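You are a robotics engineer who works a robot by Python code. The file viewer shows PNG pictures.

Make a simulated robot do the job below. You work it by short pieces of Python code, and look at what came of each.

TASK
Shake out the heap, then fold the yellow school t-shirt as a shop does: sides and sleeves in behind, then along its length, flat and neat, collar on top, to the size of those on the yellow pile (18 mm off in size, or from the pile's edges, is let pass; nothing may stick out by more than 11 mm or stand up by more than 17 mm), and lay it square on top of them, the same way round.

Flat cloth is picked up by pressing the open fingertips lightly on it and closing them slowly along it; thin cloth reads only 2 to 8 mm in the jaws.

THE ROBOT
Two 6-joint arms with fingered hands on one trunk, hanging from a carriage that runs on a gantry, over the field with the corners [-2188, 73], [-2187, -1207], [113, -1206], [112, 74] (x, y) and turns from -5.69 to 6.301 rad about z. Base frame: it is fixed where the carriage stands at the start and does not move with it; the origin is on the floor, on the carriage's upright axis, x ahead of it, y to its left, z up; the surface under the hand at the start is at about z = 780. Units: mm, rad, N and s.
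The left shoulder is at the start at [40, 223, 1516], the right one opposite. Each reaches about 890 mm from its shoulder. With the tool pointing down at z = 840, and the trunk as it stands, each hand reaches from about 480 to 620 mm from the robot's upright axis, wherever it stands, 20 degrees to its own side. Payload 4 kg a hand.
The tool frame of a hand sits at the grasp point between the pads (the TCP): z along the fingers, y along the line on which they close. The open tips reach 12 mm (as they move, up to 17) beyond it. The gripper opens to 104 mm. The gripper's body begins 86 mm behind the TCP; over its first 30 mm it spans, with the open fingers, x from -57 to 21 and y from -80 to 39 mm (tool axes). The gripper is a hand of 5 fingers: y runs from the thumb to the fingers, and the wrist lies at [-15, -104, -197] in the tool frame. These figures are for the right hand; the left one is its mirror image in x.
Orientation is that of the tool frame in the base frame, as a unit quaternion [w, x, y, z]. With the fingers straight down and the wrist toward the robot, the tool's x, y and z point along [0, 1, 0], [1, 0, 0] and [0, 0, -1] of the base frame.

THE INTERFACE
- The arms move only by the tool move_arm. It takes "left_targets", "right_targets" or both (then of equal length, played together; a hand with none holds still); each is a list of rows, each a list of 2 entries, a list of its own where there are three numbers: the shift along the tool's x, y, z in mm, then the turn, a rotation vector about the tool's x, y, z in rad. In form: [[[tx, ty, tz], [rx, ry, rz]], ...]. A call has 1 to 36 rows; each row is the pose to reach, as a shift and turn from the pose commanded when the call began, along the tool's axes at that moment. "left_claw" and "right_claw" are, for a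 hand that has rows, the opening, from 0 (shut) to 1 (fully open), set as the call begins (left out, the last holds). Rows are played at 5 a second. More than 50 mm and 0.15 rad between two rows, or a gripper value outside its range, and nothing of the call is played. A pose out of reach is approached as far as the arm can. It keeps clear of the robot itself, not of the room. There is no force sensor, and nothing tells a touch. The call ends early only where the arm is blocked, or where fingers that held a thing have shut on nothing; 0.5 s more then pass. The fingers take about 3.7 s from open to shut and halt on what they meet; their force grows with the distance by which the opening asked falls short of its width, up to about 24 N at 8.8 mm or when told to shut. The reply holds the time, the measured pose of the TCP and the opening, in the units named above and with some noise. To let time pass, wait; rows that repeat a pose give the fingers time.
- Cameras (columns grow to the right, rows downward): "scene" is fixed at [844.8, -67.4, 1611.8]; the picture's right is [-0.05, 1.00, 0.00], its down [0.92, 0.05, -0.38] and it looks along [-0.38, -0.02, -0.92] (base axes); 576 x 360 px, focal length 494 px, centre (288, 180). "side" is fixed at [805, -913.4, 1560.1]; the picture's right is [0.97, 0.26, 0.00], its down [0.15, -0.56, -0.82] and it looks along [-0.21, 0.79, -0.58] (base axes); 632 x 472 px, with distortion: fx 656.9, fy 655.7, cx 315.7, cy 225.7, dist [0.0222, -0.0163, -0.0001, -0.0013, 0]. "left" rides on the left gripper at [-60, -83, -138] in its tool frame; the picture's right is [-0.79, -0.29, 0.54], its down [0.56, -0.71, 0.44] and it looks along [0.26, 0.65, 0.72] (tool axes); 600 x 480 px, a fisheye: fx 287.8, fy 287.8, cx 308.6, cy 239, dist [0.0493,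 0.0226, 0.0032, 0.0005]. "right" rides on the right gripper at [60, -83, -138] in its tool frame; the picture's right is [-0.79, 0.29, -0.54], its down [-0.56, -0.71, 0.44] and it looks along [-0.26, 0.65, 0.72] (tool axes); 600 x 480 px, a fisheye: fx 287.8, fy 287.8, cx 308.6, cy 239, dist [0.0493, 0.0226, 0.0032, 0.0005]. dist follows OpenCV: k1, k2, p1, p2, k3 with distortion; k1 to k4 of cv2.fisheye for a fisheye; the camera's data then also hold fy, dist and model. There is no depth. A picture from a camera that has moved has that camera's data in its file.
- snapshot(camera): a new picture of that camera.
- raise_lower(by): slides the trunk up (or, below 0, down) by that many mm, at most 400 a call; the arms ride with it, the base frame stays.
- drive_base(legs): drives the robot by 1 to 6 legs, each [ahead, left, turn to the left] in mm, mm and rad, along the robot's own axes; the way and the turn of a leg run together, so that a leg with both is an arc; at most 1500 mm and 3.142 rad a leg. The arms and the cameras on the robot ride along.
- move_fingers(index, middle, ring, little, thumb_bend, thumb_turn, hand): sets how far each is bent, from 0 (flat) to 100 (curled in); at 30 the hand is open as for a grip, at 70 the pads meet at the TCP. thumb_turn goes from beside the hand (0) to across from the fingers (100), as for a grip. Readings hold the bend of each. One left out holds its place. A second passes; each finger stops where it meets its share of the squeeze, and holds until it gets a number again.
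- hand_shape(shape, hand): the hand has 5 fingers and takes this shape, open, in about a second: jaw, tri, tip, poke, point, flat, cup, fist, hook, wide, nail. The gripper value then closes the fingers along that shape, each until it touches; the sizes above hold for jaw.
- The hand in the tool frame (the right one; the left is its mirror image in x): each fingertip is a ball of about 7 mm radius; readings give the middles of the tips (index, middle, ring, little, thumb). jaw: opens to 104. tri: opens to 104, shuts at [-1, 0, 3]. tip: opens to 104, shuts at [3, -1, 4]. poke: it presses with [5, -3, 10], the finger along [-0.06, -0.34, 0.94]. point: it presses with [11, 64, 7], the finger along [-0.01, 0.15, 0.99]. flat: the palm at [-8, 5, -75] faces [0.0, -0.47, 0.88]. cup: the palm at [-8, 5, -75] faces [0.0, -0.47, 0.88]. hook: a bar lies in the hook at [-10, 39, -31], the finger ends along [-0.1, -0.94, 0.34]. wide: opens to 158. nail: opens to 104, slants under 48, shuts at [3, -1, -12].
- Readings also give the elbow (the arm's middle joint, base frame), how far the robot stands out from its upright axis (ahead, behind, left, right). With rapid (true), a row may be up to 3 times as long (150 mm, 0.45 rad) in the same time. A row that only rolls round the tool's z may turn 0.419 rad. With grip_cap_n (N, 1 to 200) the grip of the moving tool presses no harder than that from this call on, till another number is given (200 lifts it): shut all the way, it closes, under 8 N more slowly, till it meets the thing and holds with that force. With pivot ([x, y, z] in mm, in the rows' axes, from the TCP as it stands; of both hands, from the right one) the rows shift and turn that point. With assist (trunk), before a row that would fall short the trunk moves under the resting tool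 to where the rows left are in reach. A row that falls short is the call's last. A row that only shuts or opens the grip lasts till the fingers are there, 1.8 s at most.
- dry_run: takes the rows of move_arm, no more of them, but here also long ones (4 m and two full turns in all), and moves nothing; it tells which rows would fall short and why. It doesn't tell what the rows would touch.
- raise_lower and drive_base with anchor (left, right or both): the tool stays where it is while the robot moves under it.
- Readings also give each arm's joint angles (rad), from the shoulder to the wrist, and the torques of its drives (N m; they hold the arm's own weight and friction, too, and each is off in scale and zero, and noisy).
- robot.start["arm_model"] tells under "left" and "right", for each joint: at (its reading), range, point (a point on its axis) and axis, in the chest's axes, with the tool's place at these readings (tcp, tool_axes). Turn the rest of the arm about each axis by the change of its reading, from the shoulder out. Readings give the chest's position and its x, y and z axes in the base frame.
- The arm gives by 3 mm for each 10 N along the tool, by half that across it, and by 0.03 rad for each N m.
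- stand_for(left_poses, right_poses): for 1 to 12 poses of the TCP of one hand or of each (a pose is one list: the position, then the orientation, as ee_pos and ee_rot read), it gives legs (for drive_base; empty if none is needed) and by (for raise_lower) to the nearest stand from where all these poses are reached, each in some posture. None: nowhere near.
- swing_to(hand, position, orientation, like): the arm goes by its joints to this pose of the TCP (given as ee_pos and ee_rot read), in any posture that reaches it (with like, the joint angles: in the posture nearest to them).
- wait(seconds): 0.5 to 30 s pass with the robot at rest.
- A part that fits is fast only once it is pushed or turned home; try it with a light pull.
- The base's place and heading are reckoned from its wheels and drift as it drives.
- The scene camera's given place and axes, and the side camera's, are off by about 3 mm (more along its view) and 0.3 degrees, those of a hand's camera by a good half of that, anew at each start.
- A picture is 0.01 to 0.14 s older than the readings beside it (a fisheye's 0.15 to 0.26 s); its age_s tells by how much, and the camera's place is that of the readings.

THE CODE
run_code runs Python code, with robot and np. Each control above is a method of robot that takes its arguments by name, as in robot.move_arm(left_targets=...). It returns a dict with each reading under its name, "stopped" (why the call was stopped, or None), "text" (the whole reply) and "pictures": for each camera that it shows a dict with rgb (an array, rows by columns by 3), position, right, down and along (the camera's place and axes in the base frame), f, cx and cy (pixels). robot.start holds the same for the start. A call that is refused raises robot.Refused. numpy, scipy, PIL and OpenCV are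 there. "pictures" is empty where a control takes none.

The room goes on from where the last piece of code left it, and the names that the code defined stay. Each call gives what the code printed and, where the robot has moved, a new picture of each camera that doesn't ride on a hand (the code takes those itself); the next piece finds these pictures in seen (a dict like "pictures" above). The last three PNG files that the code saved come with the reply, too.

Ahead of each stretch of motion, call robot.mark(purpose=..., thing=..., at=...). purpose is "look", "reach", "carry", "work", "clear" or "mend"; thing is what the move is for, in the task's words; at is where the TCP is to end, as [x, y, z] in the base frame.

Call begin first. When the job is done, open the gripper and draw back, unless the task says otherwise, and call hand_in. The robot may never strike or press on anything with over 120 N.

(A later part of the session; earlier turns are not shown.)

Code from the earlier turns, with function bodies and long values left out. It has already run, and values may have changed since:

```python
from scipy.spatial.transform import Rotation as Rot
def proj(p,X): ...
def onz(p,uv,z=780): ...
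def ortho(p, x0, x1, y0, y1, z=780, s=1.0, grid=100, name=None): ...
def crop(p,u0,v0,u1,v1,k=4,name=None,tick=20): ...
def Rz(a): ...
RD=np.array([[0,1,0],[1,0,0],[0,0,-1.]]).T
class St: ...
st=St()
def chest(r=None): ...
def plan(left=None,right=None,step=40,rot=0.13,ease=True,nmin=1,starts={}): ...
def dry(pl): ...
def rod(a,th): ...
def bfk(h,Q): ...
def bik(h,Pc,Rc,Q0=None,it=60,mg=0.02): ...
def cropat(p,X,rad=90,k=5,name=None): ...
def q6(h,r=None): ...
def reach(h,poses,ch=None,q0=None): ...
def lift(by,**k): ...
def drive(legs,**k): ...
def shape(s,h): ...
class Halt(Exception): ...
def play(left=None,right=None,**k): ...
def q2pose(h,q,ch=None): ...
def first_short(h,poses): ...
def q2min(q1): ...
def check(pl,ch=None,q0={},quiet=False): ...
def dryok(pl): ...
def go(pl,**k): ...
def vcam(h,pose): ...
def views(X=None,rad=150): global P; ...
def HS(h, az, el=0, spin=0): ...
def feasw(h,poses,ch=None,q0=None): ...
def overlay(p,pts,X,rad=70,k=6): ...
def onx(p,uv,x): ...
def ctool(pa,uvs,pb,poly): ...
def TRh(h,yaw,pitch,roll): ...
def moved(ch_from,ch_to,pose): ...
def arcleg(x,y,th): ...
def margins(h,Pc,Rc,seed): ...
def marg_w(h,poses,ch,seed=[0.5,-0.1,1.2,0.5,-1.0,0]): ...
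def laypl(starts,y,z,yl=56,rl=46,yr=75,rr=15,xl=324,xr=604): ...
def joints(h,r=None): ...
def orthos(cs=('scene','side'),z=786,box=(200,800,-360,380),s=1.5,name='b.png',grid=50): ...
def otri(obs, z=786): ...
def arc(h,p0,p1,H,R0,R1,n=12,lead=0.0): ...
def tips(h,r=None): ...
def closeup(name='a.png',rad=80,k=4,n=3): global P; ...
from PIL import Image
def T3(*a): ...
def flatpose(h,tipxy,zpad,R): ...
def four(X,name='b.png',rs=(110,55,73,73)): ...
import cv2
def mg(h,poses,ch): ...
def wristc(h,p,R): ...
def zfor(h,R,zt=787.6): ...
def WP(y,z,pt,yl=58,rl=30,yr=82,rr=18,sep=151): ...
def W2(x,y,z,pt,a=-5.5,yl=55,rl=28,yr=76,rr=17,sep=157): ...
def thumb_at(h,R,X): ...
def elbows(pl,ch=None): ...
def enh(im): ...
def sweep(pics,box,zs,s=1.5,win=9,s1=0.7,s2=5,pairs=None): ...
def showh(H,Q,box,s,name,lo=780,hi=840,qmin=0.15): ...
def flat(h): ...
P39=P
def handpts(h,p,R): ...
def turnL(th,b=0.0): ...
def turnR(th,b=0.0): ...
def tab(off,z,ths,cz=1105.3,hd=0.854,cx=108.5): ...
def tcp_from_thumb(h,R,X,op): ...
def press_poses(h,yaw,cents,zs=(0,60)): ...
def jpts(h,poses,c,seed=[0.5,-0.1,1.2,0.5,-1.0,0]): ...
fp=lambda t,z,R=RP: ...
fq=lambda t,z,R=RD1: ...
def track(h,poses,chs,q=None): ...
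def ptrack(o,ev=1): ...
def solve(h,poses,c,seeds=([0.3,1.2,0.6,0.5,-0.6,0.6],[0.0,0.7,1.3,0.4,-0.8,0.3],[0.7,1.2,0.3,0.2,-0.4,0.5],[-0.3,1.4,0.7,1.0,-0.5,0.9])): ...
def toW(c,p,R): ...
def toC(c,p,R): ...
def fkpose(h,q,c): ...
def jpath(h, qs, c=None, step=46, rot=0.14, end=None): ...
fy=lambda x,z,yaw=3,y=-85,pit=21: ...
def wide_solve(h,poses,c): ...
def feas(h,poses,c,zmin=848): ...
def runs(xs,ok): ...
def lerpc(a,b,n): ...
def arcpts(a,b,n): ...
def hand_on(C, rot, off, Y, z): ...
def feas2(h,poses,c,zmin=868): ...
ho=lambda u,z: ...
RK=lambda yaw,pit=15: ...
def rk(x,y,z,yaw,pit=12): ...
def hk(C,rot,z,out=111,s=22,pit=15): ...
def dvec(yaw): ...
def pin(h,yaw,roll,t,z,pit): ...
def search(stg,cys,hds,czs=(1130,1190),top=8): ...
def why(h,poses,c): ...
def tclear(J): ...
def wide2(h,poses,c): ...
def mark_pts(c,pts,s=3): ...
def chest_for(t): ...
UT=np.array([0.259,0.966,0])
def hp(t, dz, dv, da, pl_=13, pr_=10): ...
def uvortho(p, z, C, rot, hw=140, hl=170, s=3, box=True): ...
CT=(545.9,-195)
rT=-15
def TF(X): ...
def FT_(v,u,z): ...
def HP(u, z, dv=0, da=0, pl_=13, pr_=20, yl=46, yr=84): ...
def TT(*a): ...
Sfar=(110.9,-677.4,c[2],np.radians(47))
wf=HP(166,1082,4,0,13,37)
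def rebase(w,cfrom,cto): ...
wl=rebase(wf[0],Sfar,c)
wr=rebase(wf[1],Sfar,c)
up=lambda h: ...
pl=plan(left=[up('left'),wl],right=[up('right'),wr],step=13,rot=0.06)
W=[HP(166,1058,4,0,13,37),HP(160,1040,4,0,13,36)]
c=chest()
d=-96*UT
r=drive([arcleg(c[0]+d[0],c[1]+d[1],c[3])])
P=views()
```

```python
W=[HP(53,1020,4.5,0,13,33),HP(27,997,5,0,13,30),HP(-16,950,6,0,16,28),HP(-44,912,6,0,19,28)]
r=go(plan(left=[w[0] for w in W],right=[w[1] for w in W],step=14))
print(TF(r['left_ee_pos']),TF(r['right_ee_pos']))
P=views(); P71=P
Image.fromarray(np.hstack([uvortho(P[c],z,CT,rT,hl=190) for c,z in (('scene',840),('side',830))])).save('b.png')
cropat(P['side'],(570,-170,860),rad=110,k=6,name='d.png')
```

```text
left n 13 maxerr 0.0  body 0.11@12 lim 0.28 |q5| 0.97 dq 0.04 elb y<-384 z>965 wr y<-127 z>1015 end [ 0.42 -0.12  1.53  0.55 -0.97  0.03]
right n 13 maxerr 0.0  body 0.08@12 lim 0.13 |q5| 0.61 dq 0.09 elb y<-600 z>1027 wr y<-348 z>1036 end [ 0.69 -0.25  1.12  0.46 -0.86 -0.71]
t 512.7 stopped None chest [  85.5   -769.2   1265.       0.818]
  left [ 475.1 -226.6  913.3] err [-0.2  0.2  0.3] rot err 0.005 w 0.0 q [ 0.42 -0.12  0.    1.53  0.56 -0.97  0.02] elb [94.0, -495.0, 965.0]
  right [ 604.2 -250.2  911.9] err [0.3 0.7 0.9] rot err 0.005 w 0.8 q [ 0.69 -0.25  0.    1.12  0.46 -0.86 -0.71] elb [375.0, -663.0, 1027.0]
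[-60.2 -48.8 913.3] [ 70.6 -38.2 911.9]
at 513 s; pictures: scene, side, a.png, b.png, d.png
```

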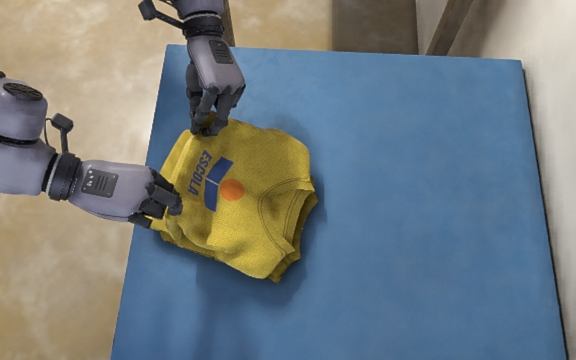

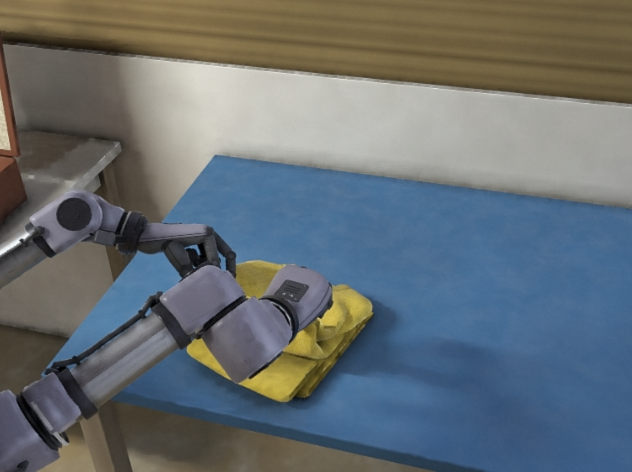

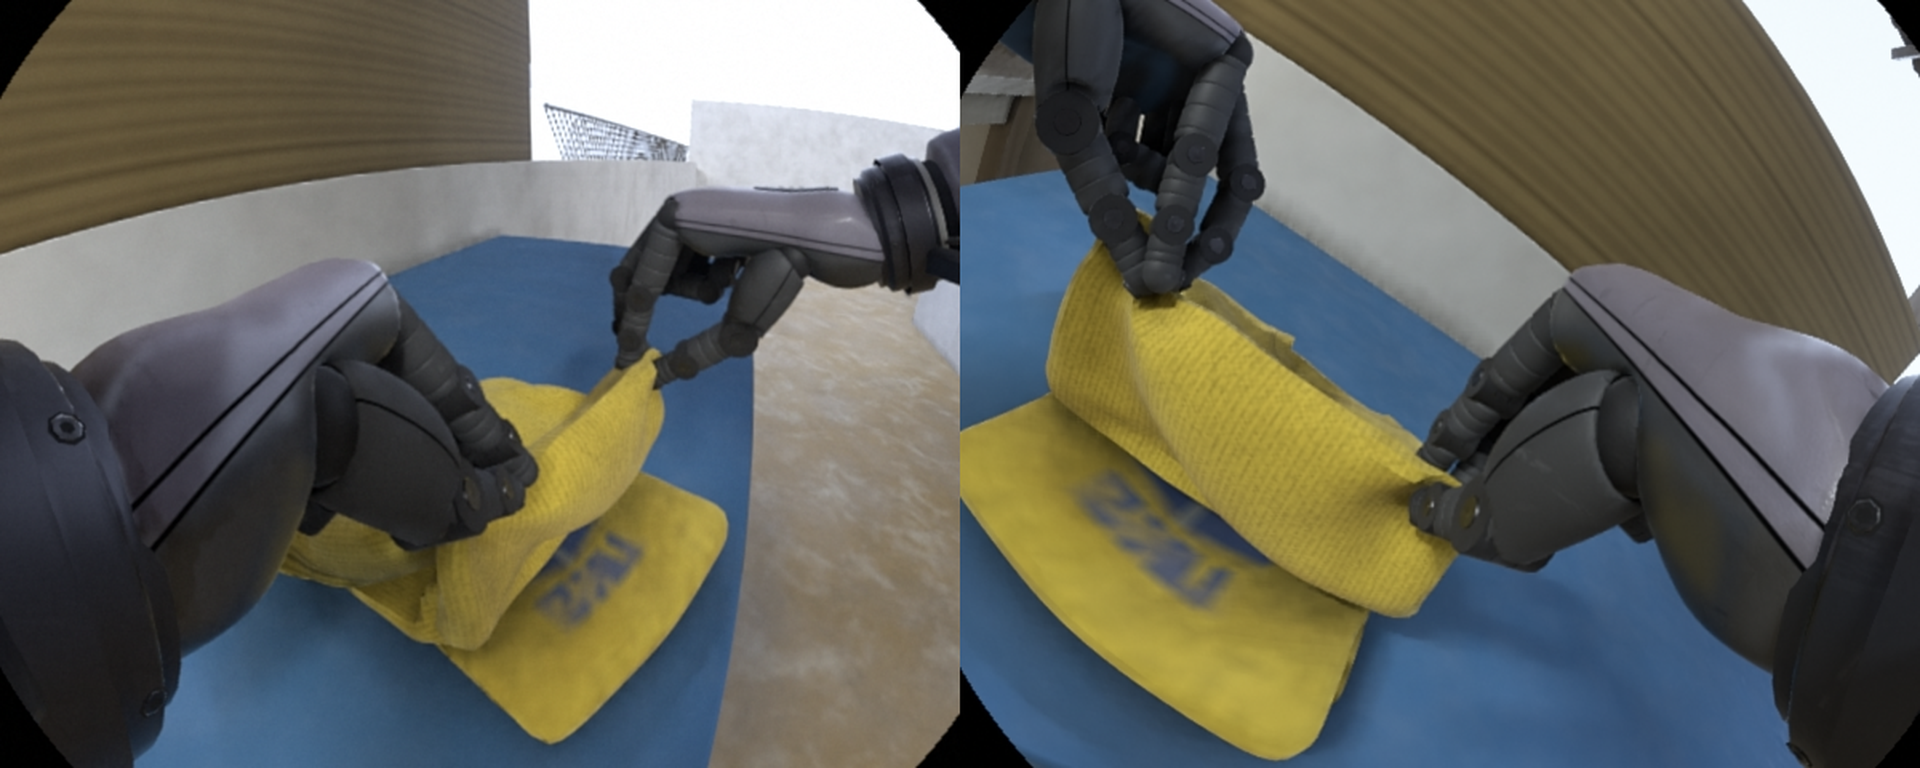

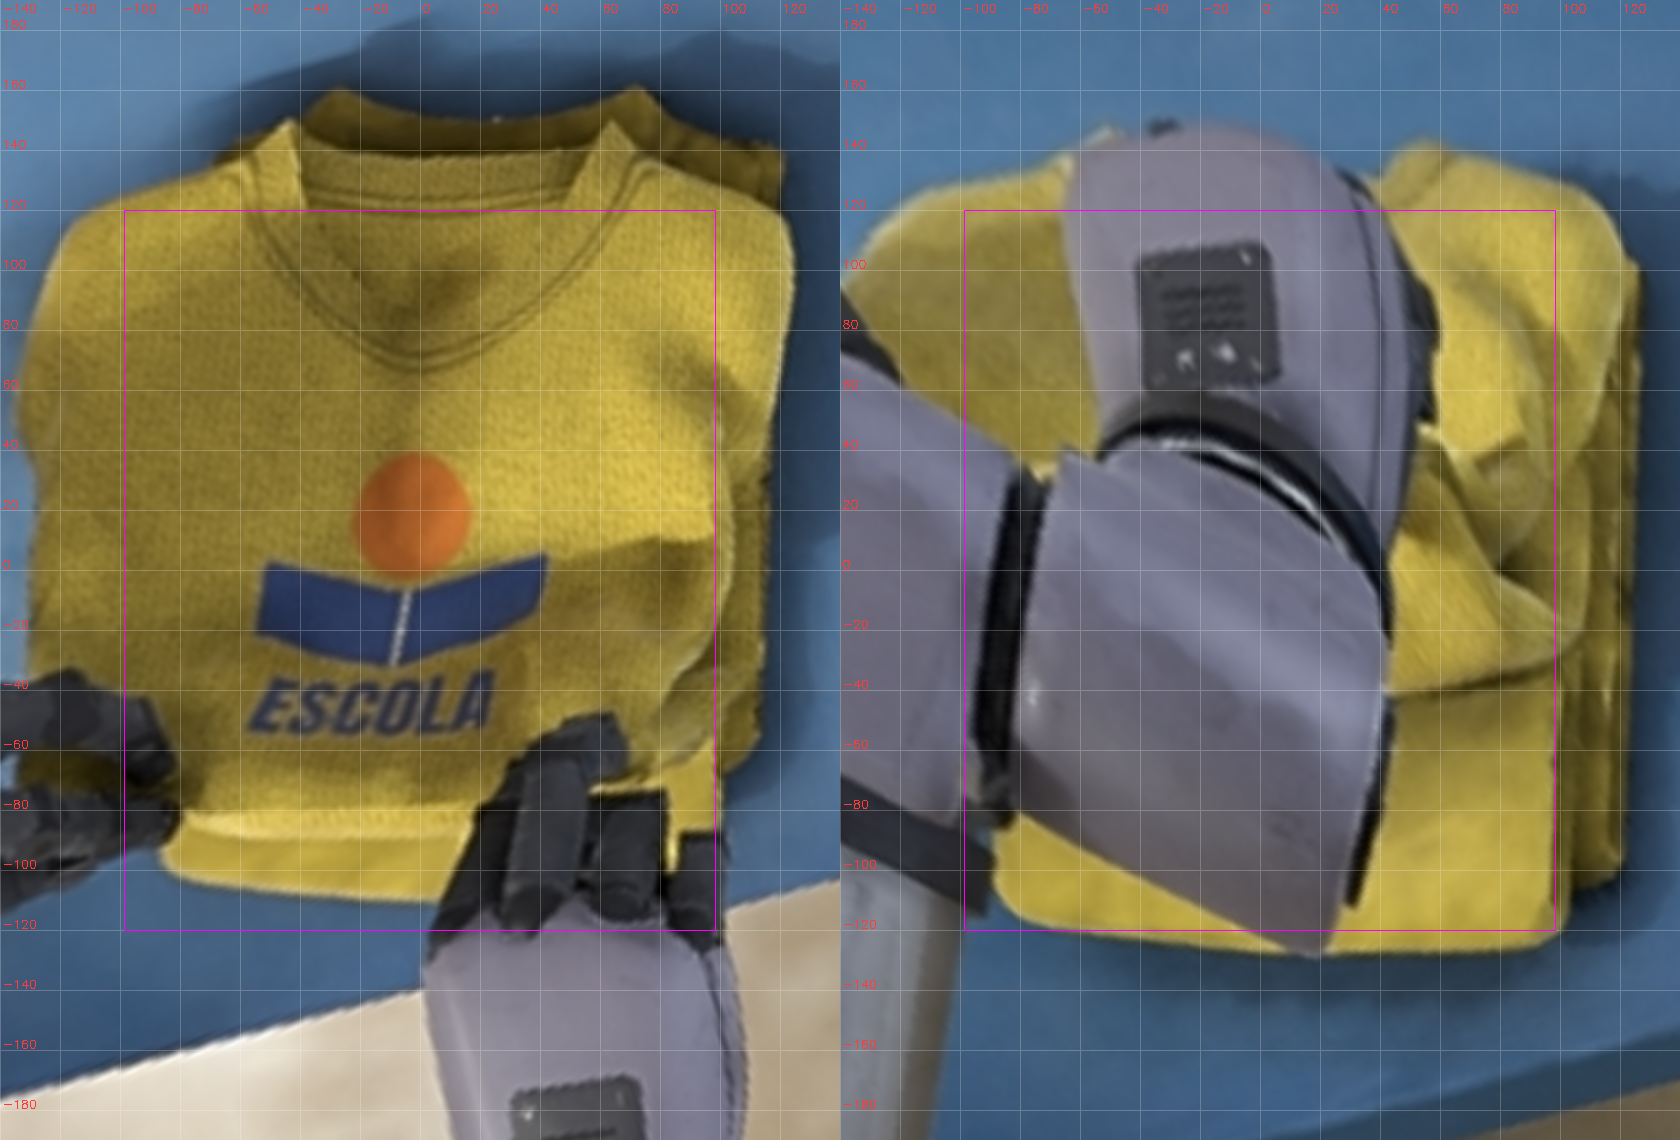

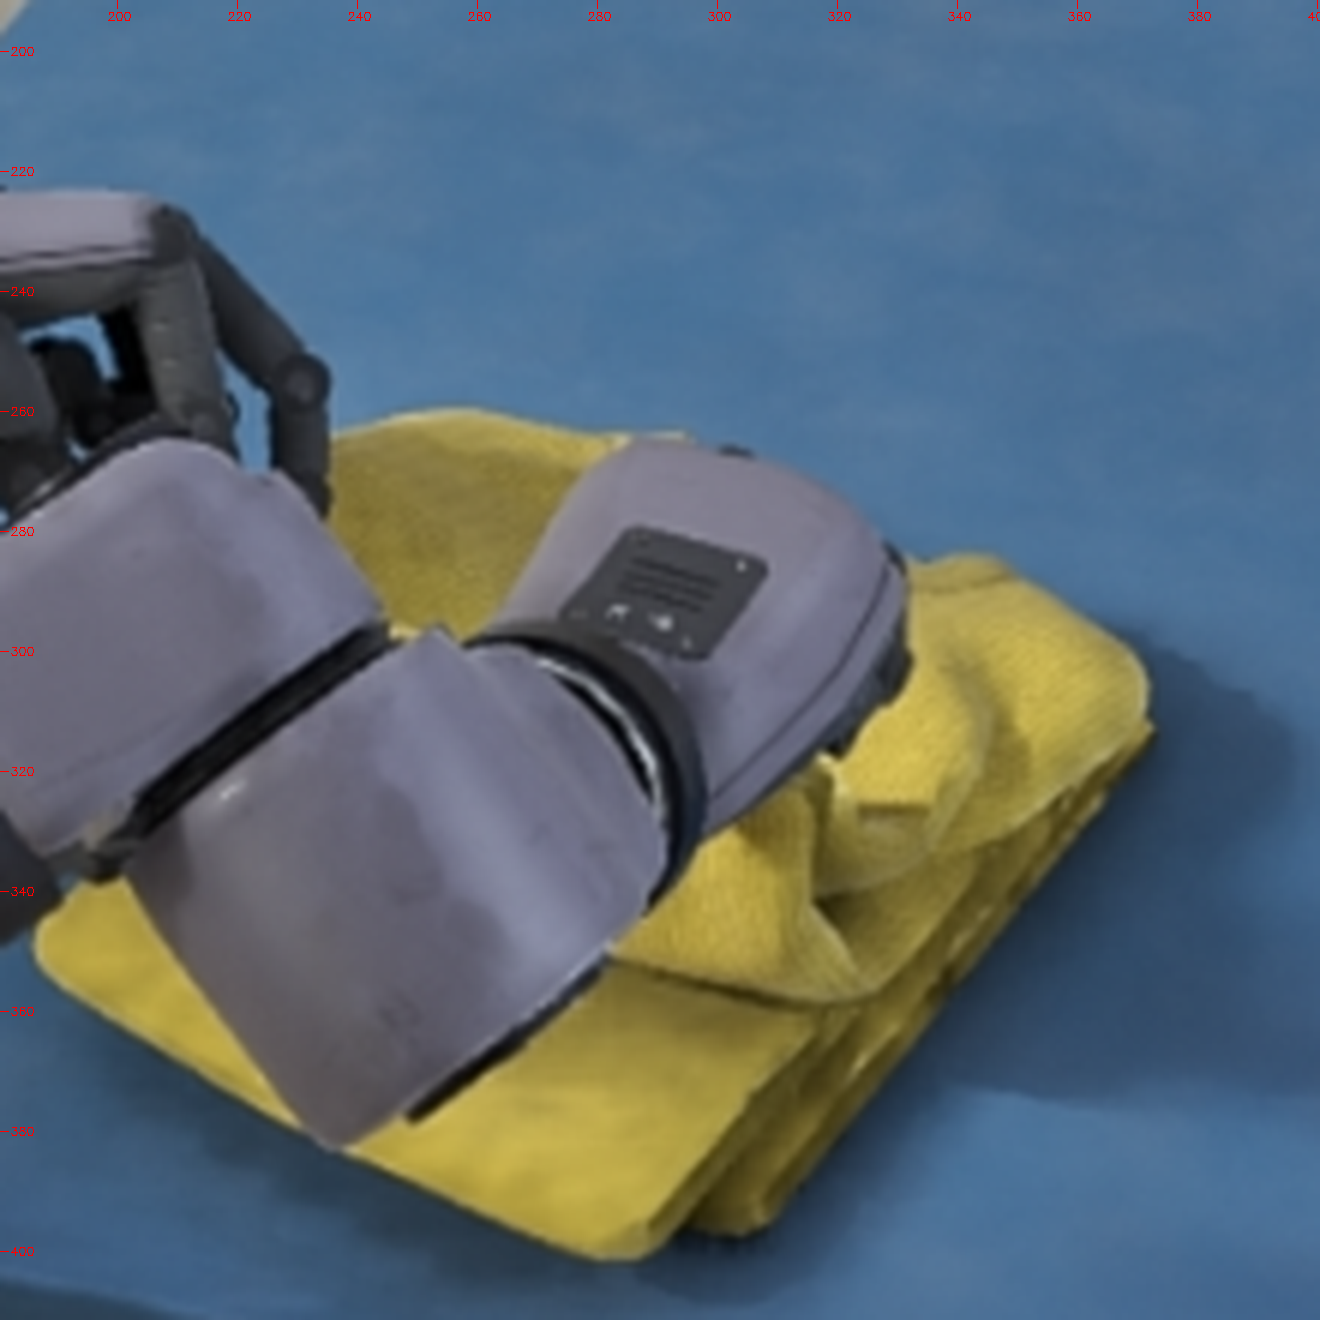

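```python
names=sorted([k for k in globals() if k[0]=='P' and k[1:].isdigit()],key=lambda s:int(s[1:]))
print(names)
tiles=[]
for k in names:
    p=globals()[k]
    if isinstance(p,dict) and 'scene' in p:
        im=p['scene']['rgb'][30:,90:570].copy(); im=cv2.resize(im,(320,220),interpolation=cv2.INTER_AREA)
        cv2.putText(im,k,(4,16),0,0.6,(255,0,0),2); tiles.append(im)
print(len(tiles))
def mont(ts,n=6):
    ts=ts+[np.zeros_like(ts[0])]*((-len(ts))%n)
    return np.vstack([np.hstack(ts[i:i+n]) for i in range(0,len(ts),n)])
Image.fromarray(mont(tiles[:36])).save('b.png'); Image.fromarray(mont(tiles[36:])).save('c.png')
```

```text
['P0', 'P1', 'P2', 'P3', 'P4', 'P5', 'P6', 'P7', 'P8', 'P9', 'P10', 'P11', 'P12', 'P13', 'P14', 'P15', 'P16', 'P17', 'P18', 'P19', 'P20', 'P21', 'P22', 'P23', 'P24', 'P25', 'P26', 'P27', 'P28', 'P29', 'P30', 'P31', 'P32', 'P33', 'P34', 'P35', 'P36', 'P37', 'P38', 'P39', 'P40', 'P41', 'P42', 'P43', 'P44', 'P45', 'P46', 'P47', 'P48', 'P49', 'P50', 'P51', 'P52', 'P53', 'P54', 'P55', 'P56', 'P57', 'P58', 'P59', 'P60', 'P61', 'P62', 'P63', 'P64', 'P65', 'P66', 'P67', 'P68', 'P69', 'P70', 'P71']
72
at 513 s; pictures: b.png, c.png
```

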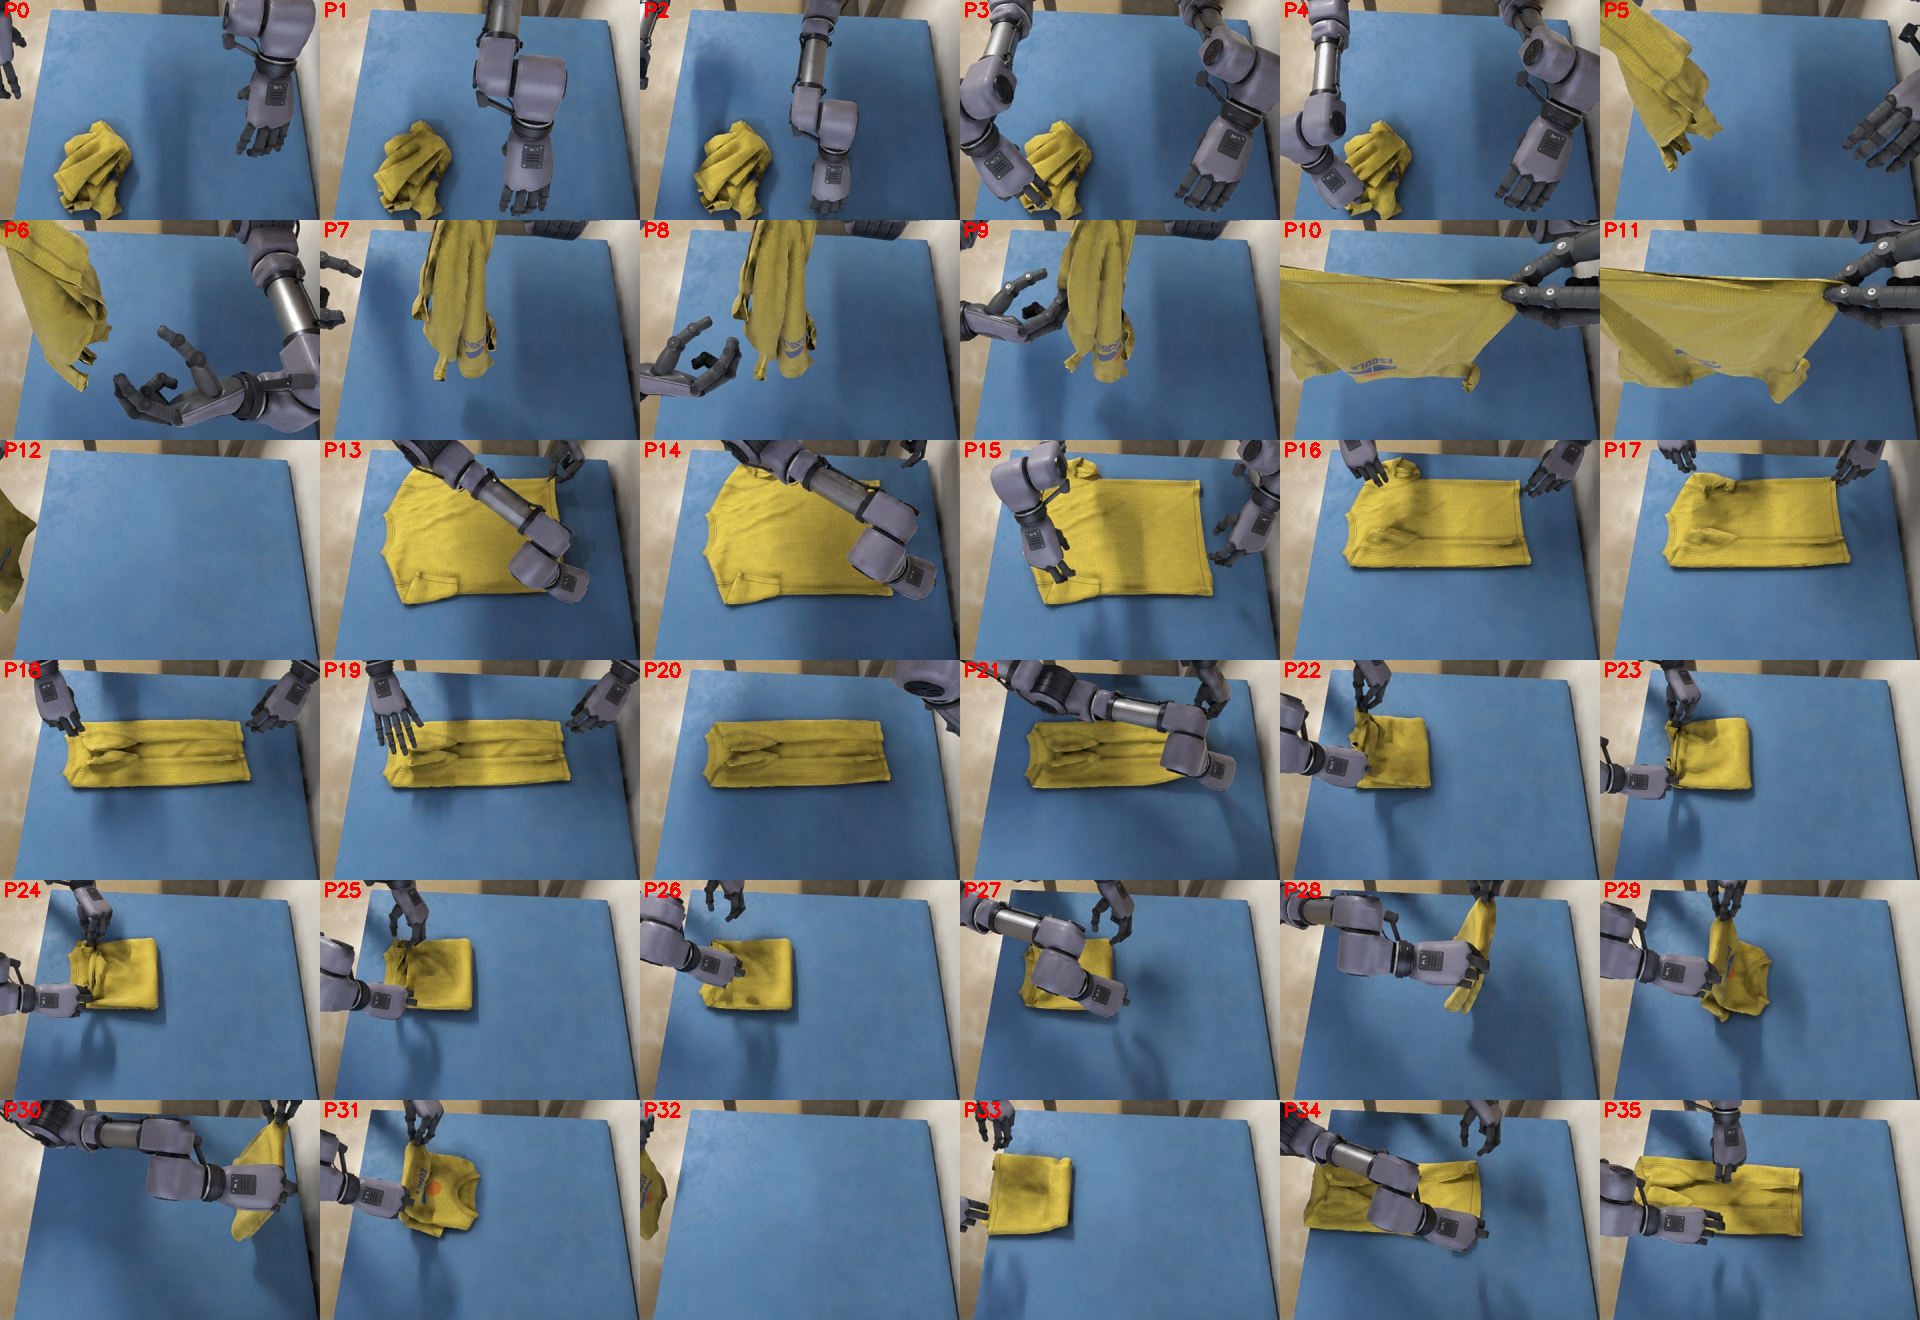

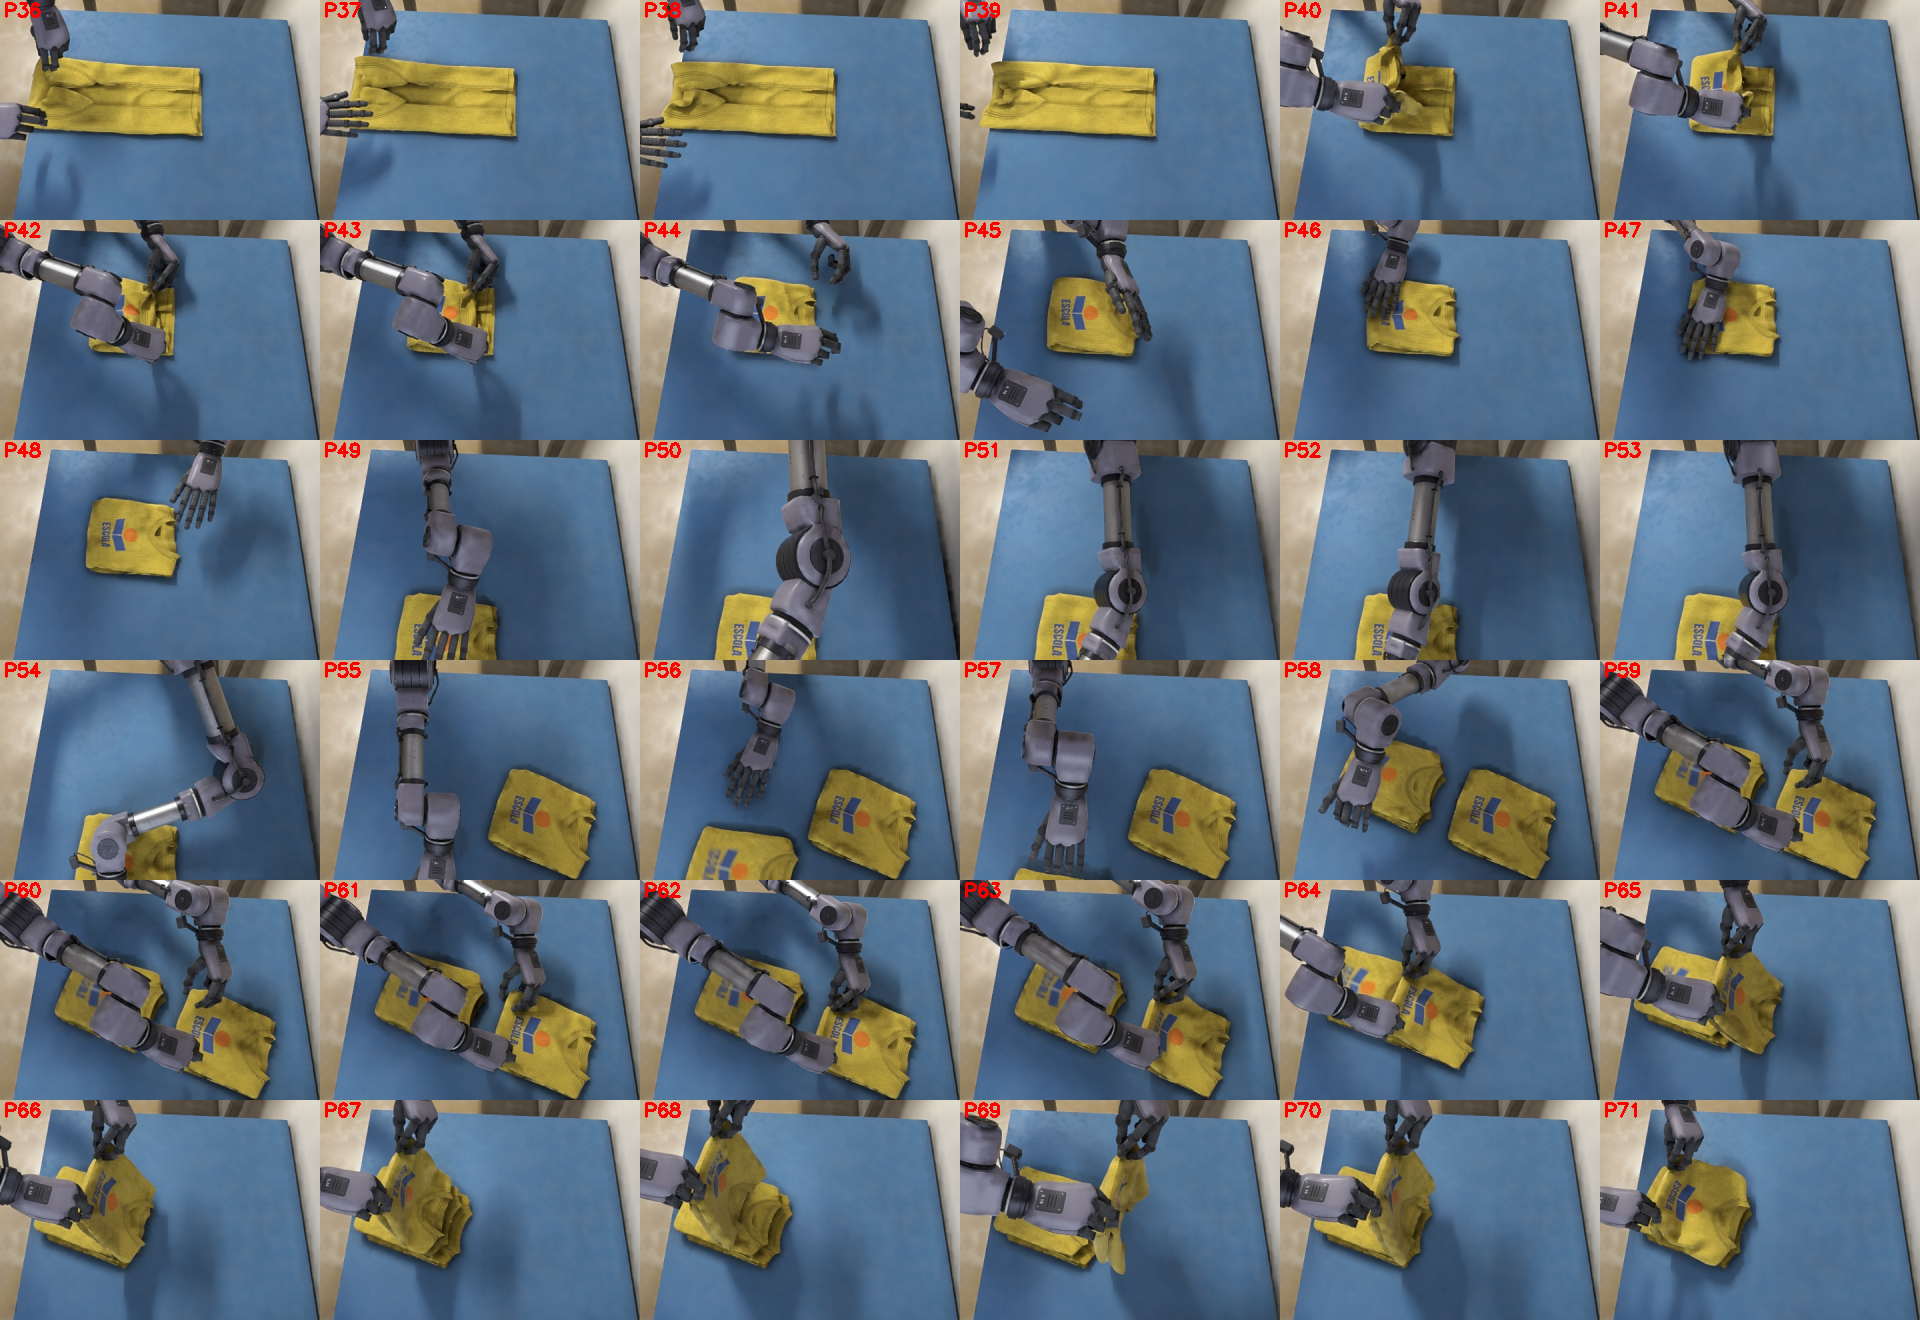

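```python
def poses_of(Pk):
    out={}
    for h in ('left','right'):
        if h not in Pk: continue
        p=Pk[h]; sx=-1 if h=='left' else 1
        Ct=np.array([[-0.79,0.29*sx*1.0,-0.54*sx*1.0],[-0.56*sx,-0.71,0.44],[-0.26*sx,0.65,0.72]]).T if h=='right' else np.array([[-0.79,-0.29,0.54],[0.56,-0.71,0.44],[0.26,0.65,0.72]]).T
        Cw=np.array([p['right'],p['down'],p['along']]).T
        u_,s_,vt=np.linalg.svd(Cw@Ct.T); R=u_@vt; pos=np.array(p['position'])-R@np.array([60*sx,-83,-138.])
        A=R@RD.T; e=Rot.from_matrix(A).as_euler('ZYX',degrees=True)
        out[h]=(pos.round(),np.round([e[0],-e[1],e[2]*sx]))
    return out
for k in range(33,48): print(k,poses_of(globals()['P%d'%k]))
def o2(k,box=(300,680,-380,180),z=795,s=1.25):
    im=np.rot90(ortho(globals()['P%d'%k]['scene'],*box,z=z,s=s,grid=0),-1).copy(); cv2.putText(im,'P%d'%k,(4,20),0,0.7,(255,0,0),2); return im
Image.fromarray(mont([o2(k) for k in (34,35,36,37,38,39)],2)).save('b.png')
Image.fromarray(mont([o2(k) for k in (40,41,42,43,44,45)],2)).save('c.png')
Image.fromarray(ortho(P39['scene'],330,640,-360,170,z=795,s=3,grid=20)).save('d.png')
```

```text
33 {'left': (array([ 395., -347.,  881.]), array([55.,  8., 28.])), 'right': (array([ 580., -354.,  880.]), array([76.,  8., 16.]))}
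34 {'left': (array([394.,  67., 891.]), array([56., 10., 28.])), 'right': (array([607.,  47., 889.]), array([76., 16., 14.]))}
35 {'left': (array([ 446., -123.,  852.]), array([16.,  0., 10.])), 'right': (array([ 600., -129.,  870.]), array([84., 25., 12.]))}
36 {'left': (array([ 439., -310.,  869.]), array([30.,  4., 16.])), 'right': (array([ 599., -307.,  870.]), array([84., 25., 12.]))}
37 {'left': (array([ 391., -302.,  873.]), array([35.,  4., 20.])), 'right': (array([ 584., -367.,  810.]), array([98., 21.,  4.]))}
38 {'left': (array([ 391., -327.,  877.]), array([40.,  6., 22.])), 'right': (array([ 650., -367.,  820.]), array([90., 21.,  4.]))}
39 {'left': (array([ 407., -395.,  863.]), array([52., 25., 30.])), 'right': (array([ 584., -422.,  840.]), array([88., 28.,  8.]))}
40 {'left': (array([ 416., -124.,  940.]), array([67., 26., 52.])), 'right': (array([ 581., -124.,  939.]), array([83., 25.,  9.]))}
41 {'left': (array([401., -64., 889.]), array([68., 16., 68.])), 'right': (array([571., -64., 888.]), array([83., 18., 11.]))}
42 {'left': (array([419., -27., 822.]), array([70.,  1., 66.])), 'right': (array([588., -32., 821.]), array([84.,  5.,  2.]))}
43 {'left': (array([419., -28., 822.]), array([69.,  1., 66.])), 'right': (array([588., -28., 821.]), array([84.,  4.,  2.]))}
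44 {'left': (array([416.,  48., 873.]), array([68., 18., 59.])), 'right': (array([601.,  43., 879.]), array([82., 34.,  6.]))}
45 {'left': (array([579., -62., 967.]), array([52., 18., 59.])), 'right': (array([ 756., -115.,  973.]), array([67., 34.,  6.]))}
46 {'left': (array([ 405., -174.,  728.]), array([-15.,  23.,  -1.])), 'right': (array([ 700., -400.,  925.]), array([105.,  35.,   0.]))}
47 {'left': (array([ 522., -169.,  728.]), array([-15.,  22.,  -1.])), 'right': (array([ 700., -400.,  925.]), array([105.,  35.,   0.]))}
at 513 s; pictures: b.png, c.png, d.png
```

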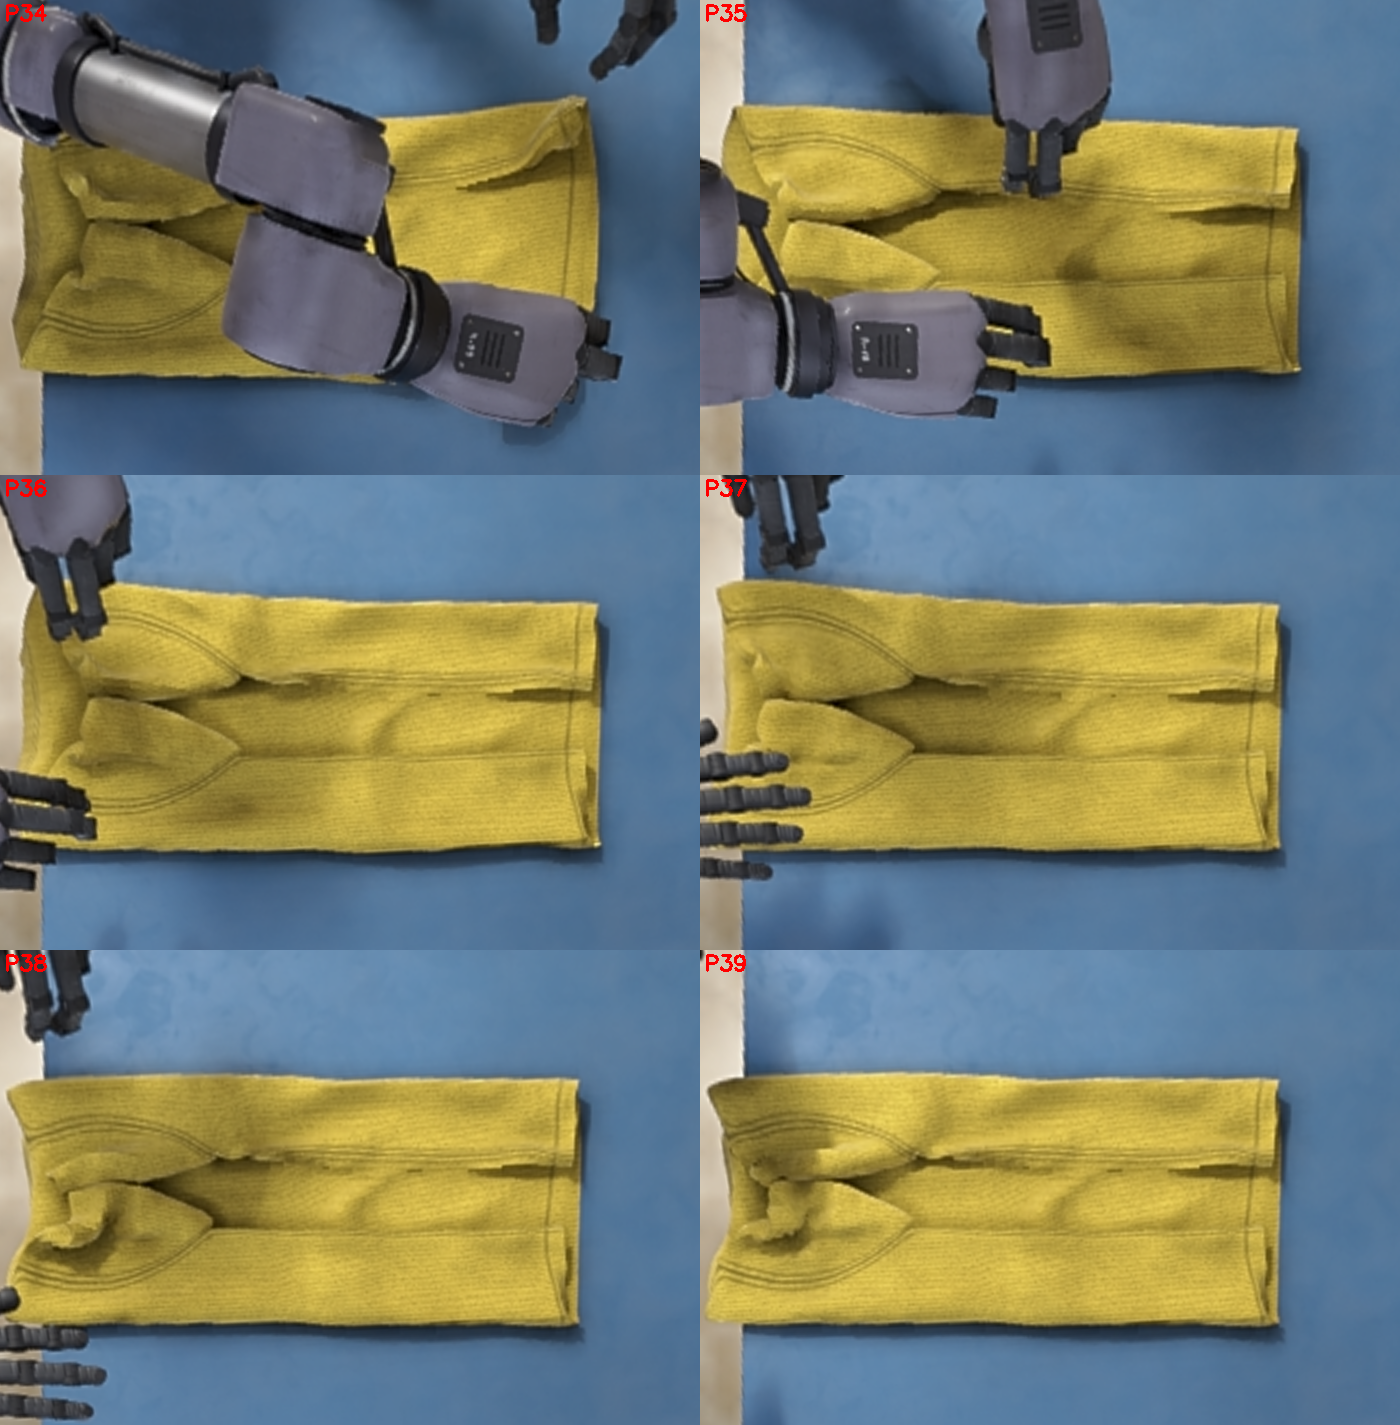

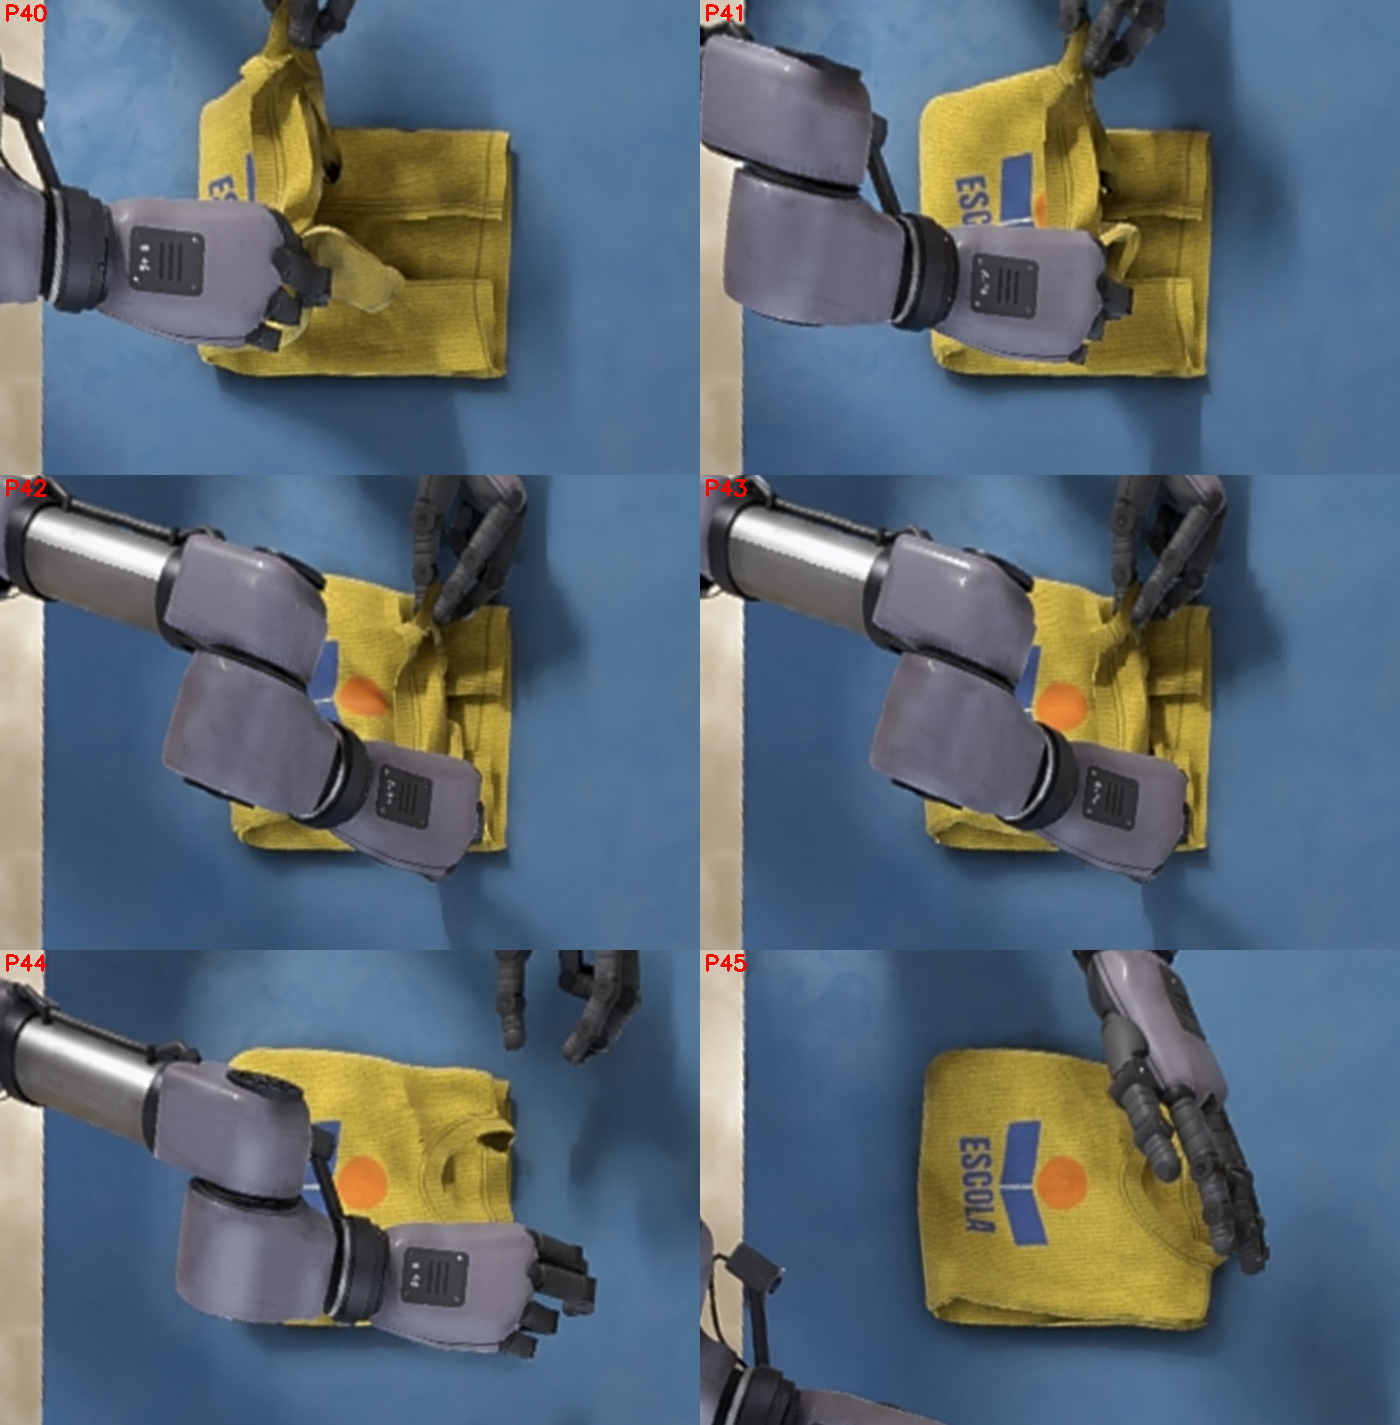

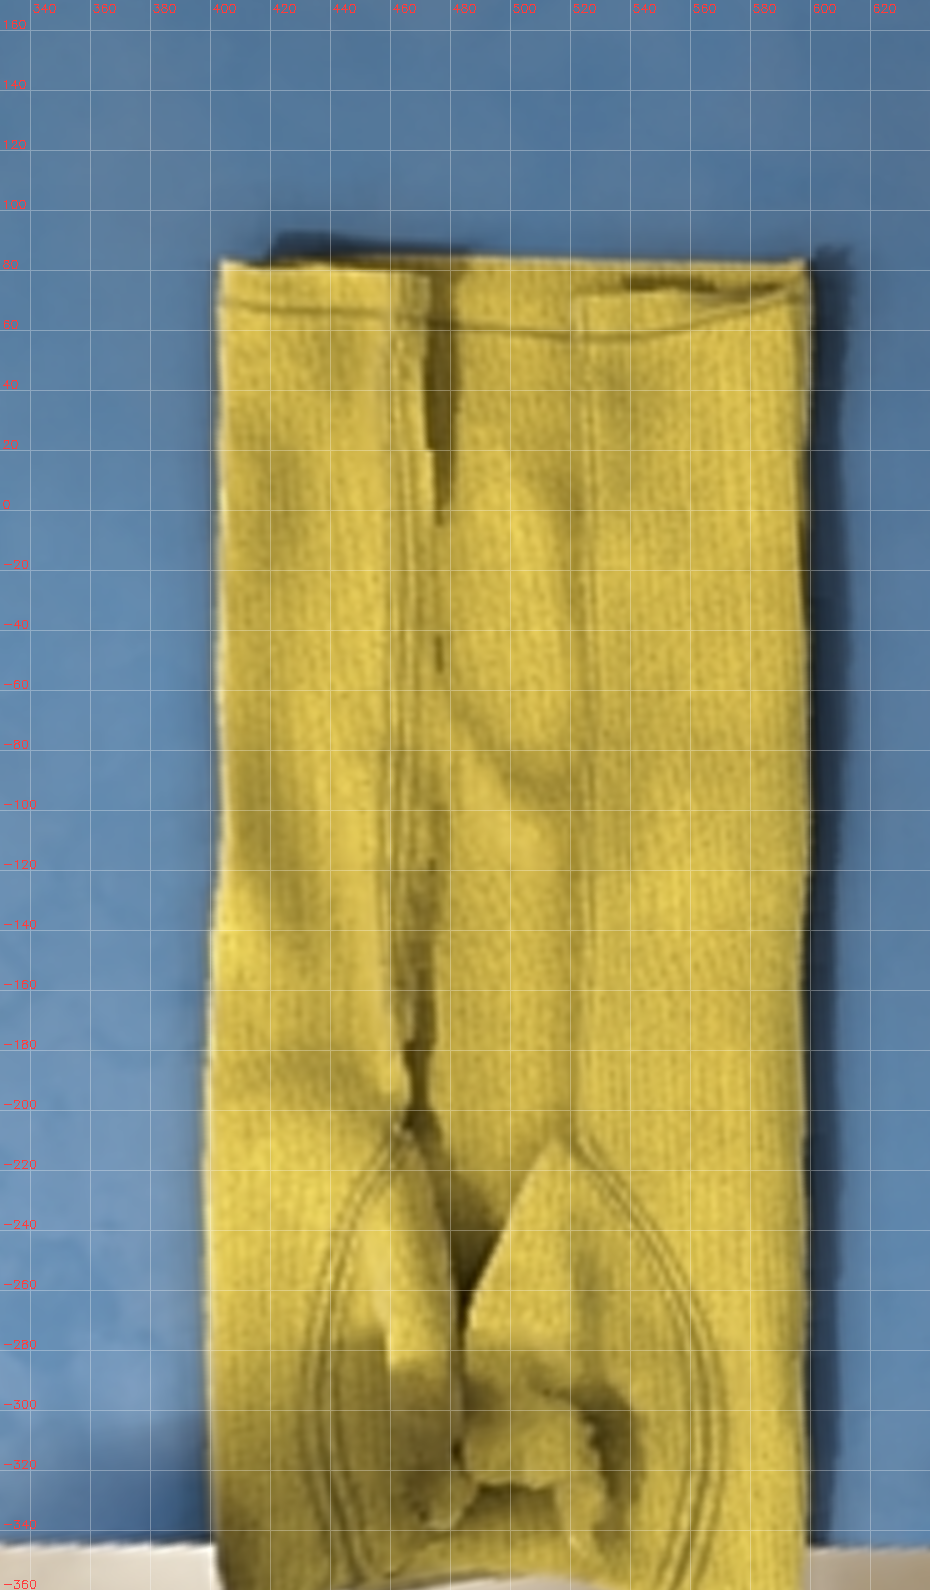

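```python
for k in range(18,29): print(k,poses_of(globals()['P%d'%k]))
Image.fromarray(mont([o2(k,box=(300,680,-330,230)) for k in (20,22,23,24,25,26)],2)).save('b.png')
def sd(k,X=(500,-130,800),rad=95):
    p=globals()['P%d'%k]['side']; u,v=proj(p,np.array(X,float)); im=cv2.resize(p['rgb'][int(v-rad*0.7):int(v+rad*0.7),int(u-rad):int(u+rad)],None,fx=4,fy=4,interpolation=cv2.INTER_CUBIC); cv2.putText(im,'P%d'%k,(4,20),0,0.7,(255,0,0),2); return im
Image.fromarray(mont([sd(k) for k in (20,26,27,45)],2)).save('c.png')
Image.fromarray(mont([o2(k,box=(220,720,-330,230),s=1.5) for k in (14,16)],2)).save('d.png')
```

```text
18 {'left': (array([419., 214., 892.]), array([-20.,   5.,  16.])), 'right': (array([ 459., -215.,  900.]), array([15.,  5., 12.]))}
19 {'left': (array([419., 214., 891.]), array([-20.,   5.,  16.])), 'right': (array([ 438., -205.,  860.]), array([16., 12.,  6.]))}
20 {'left': (array([ 391.,  203., 1118.]), array([60., -1., 26.])), 'right': (array([ 527.,  217., 1115.]), array([80., -1., 18.]))}
21 {'left': (array([390., 195., 841.]), array([60., -1., 26.])), 'right': (array([527., 208., 839.]), array([80., -1., 18.]))}
22 {'left': (array([ 415., -210.,  910.]), array([57., -1., 30.])), 'right': (array([ 567., -206.,  908.]), array([81., -3., 18.]))}
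23 {'left': (array([ 418., -242.,  825.]), array([53., 11., 37.])), 'right': (array([ 572., -236.,  824.]), array([85., 14., 18.]))}
24 {'left': (array([ 416., -200.,  830.]), array([54., 24., 34.])), 'right': (array([ 569., -193.,  830.]), array([84., 26., 18.]))}
25 {'left': (array([ 408., -222.,  831.]), array([58., -6., 28.])), 'right': (array([ 573., -217.,  830.]), array([85., -3., 16.]))}
26 {'left': (array([ 351., -228.,  869.]), array([66., -5., 27.])), 'right': (array([ 509., -203.,  866.]), array([83., -6., 14.]))}
27 {'left': (array([408., -55., 869.]), array([60., -5., 27.])), 'right': (array([568., -47., 866.]), array([77., -6., 14.]))}
28 {'left': (array([ 417.,   63., 1044.]), array([55., 43., 28.])), 'right': (array([ 572.,   49., 1043.]), array([76., 43., 17.]))}
at 513 s; pictures: b.png, c.png, d.png
```

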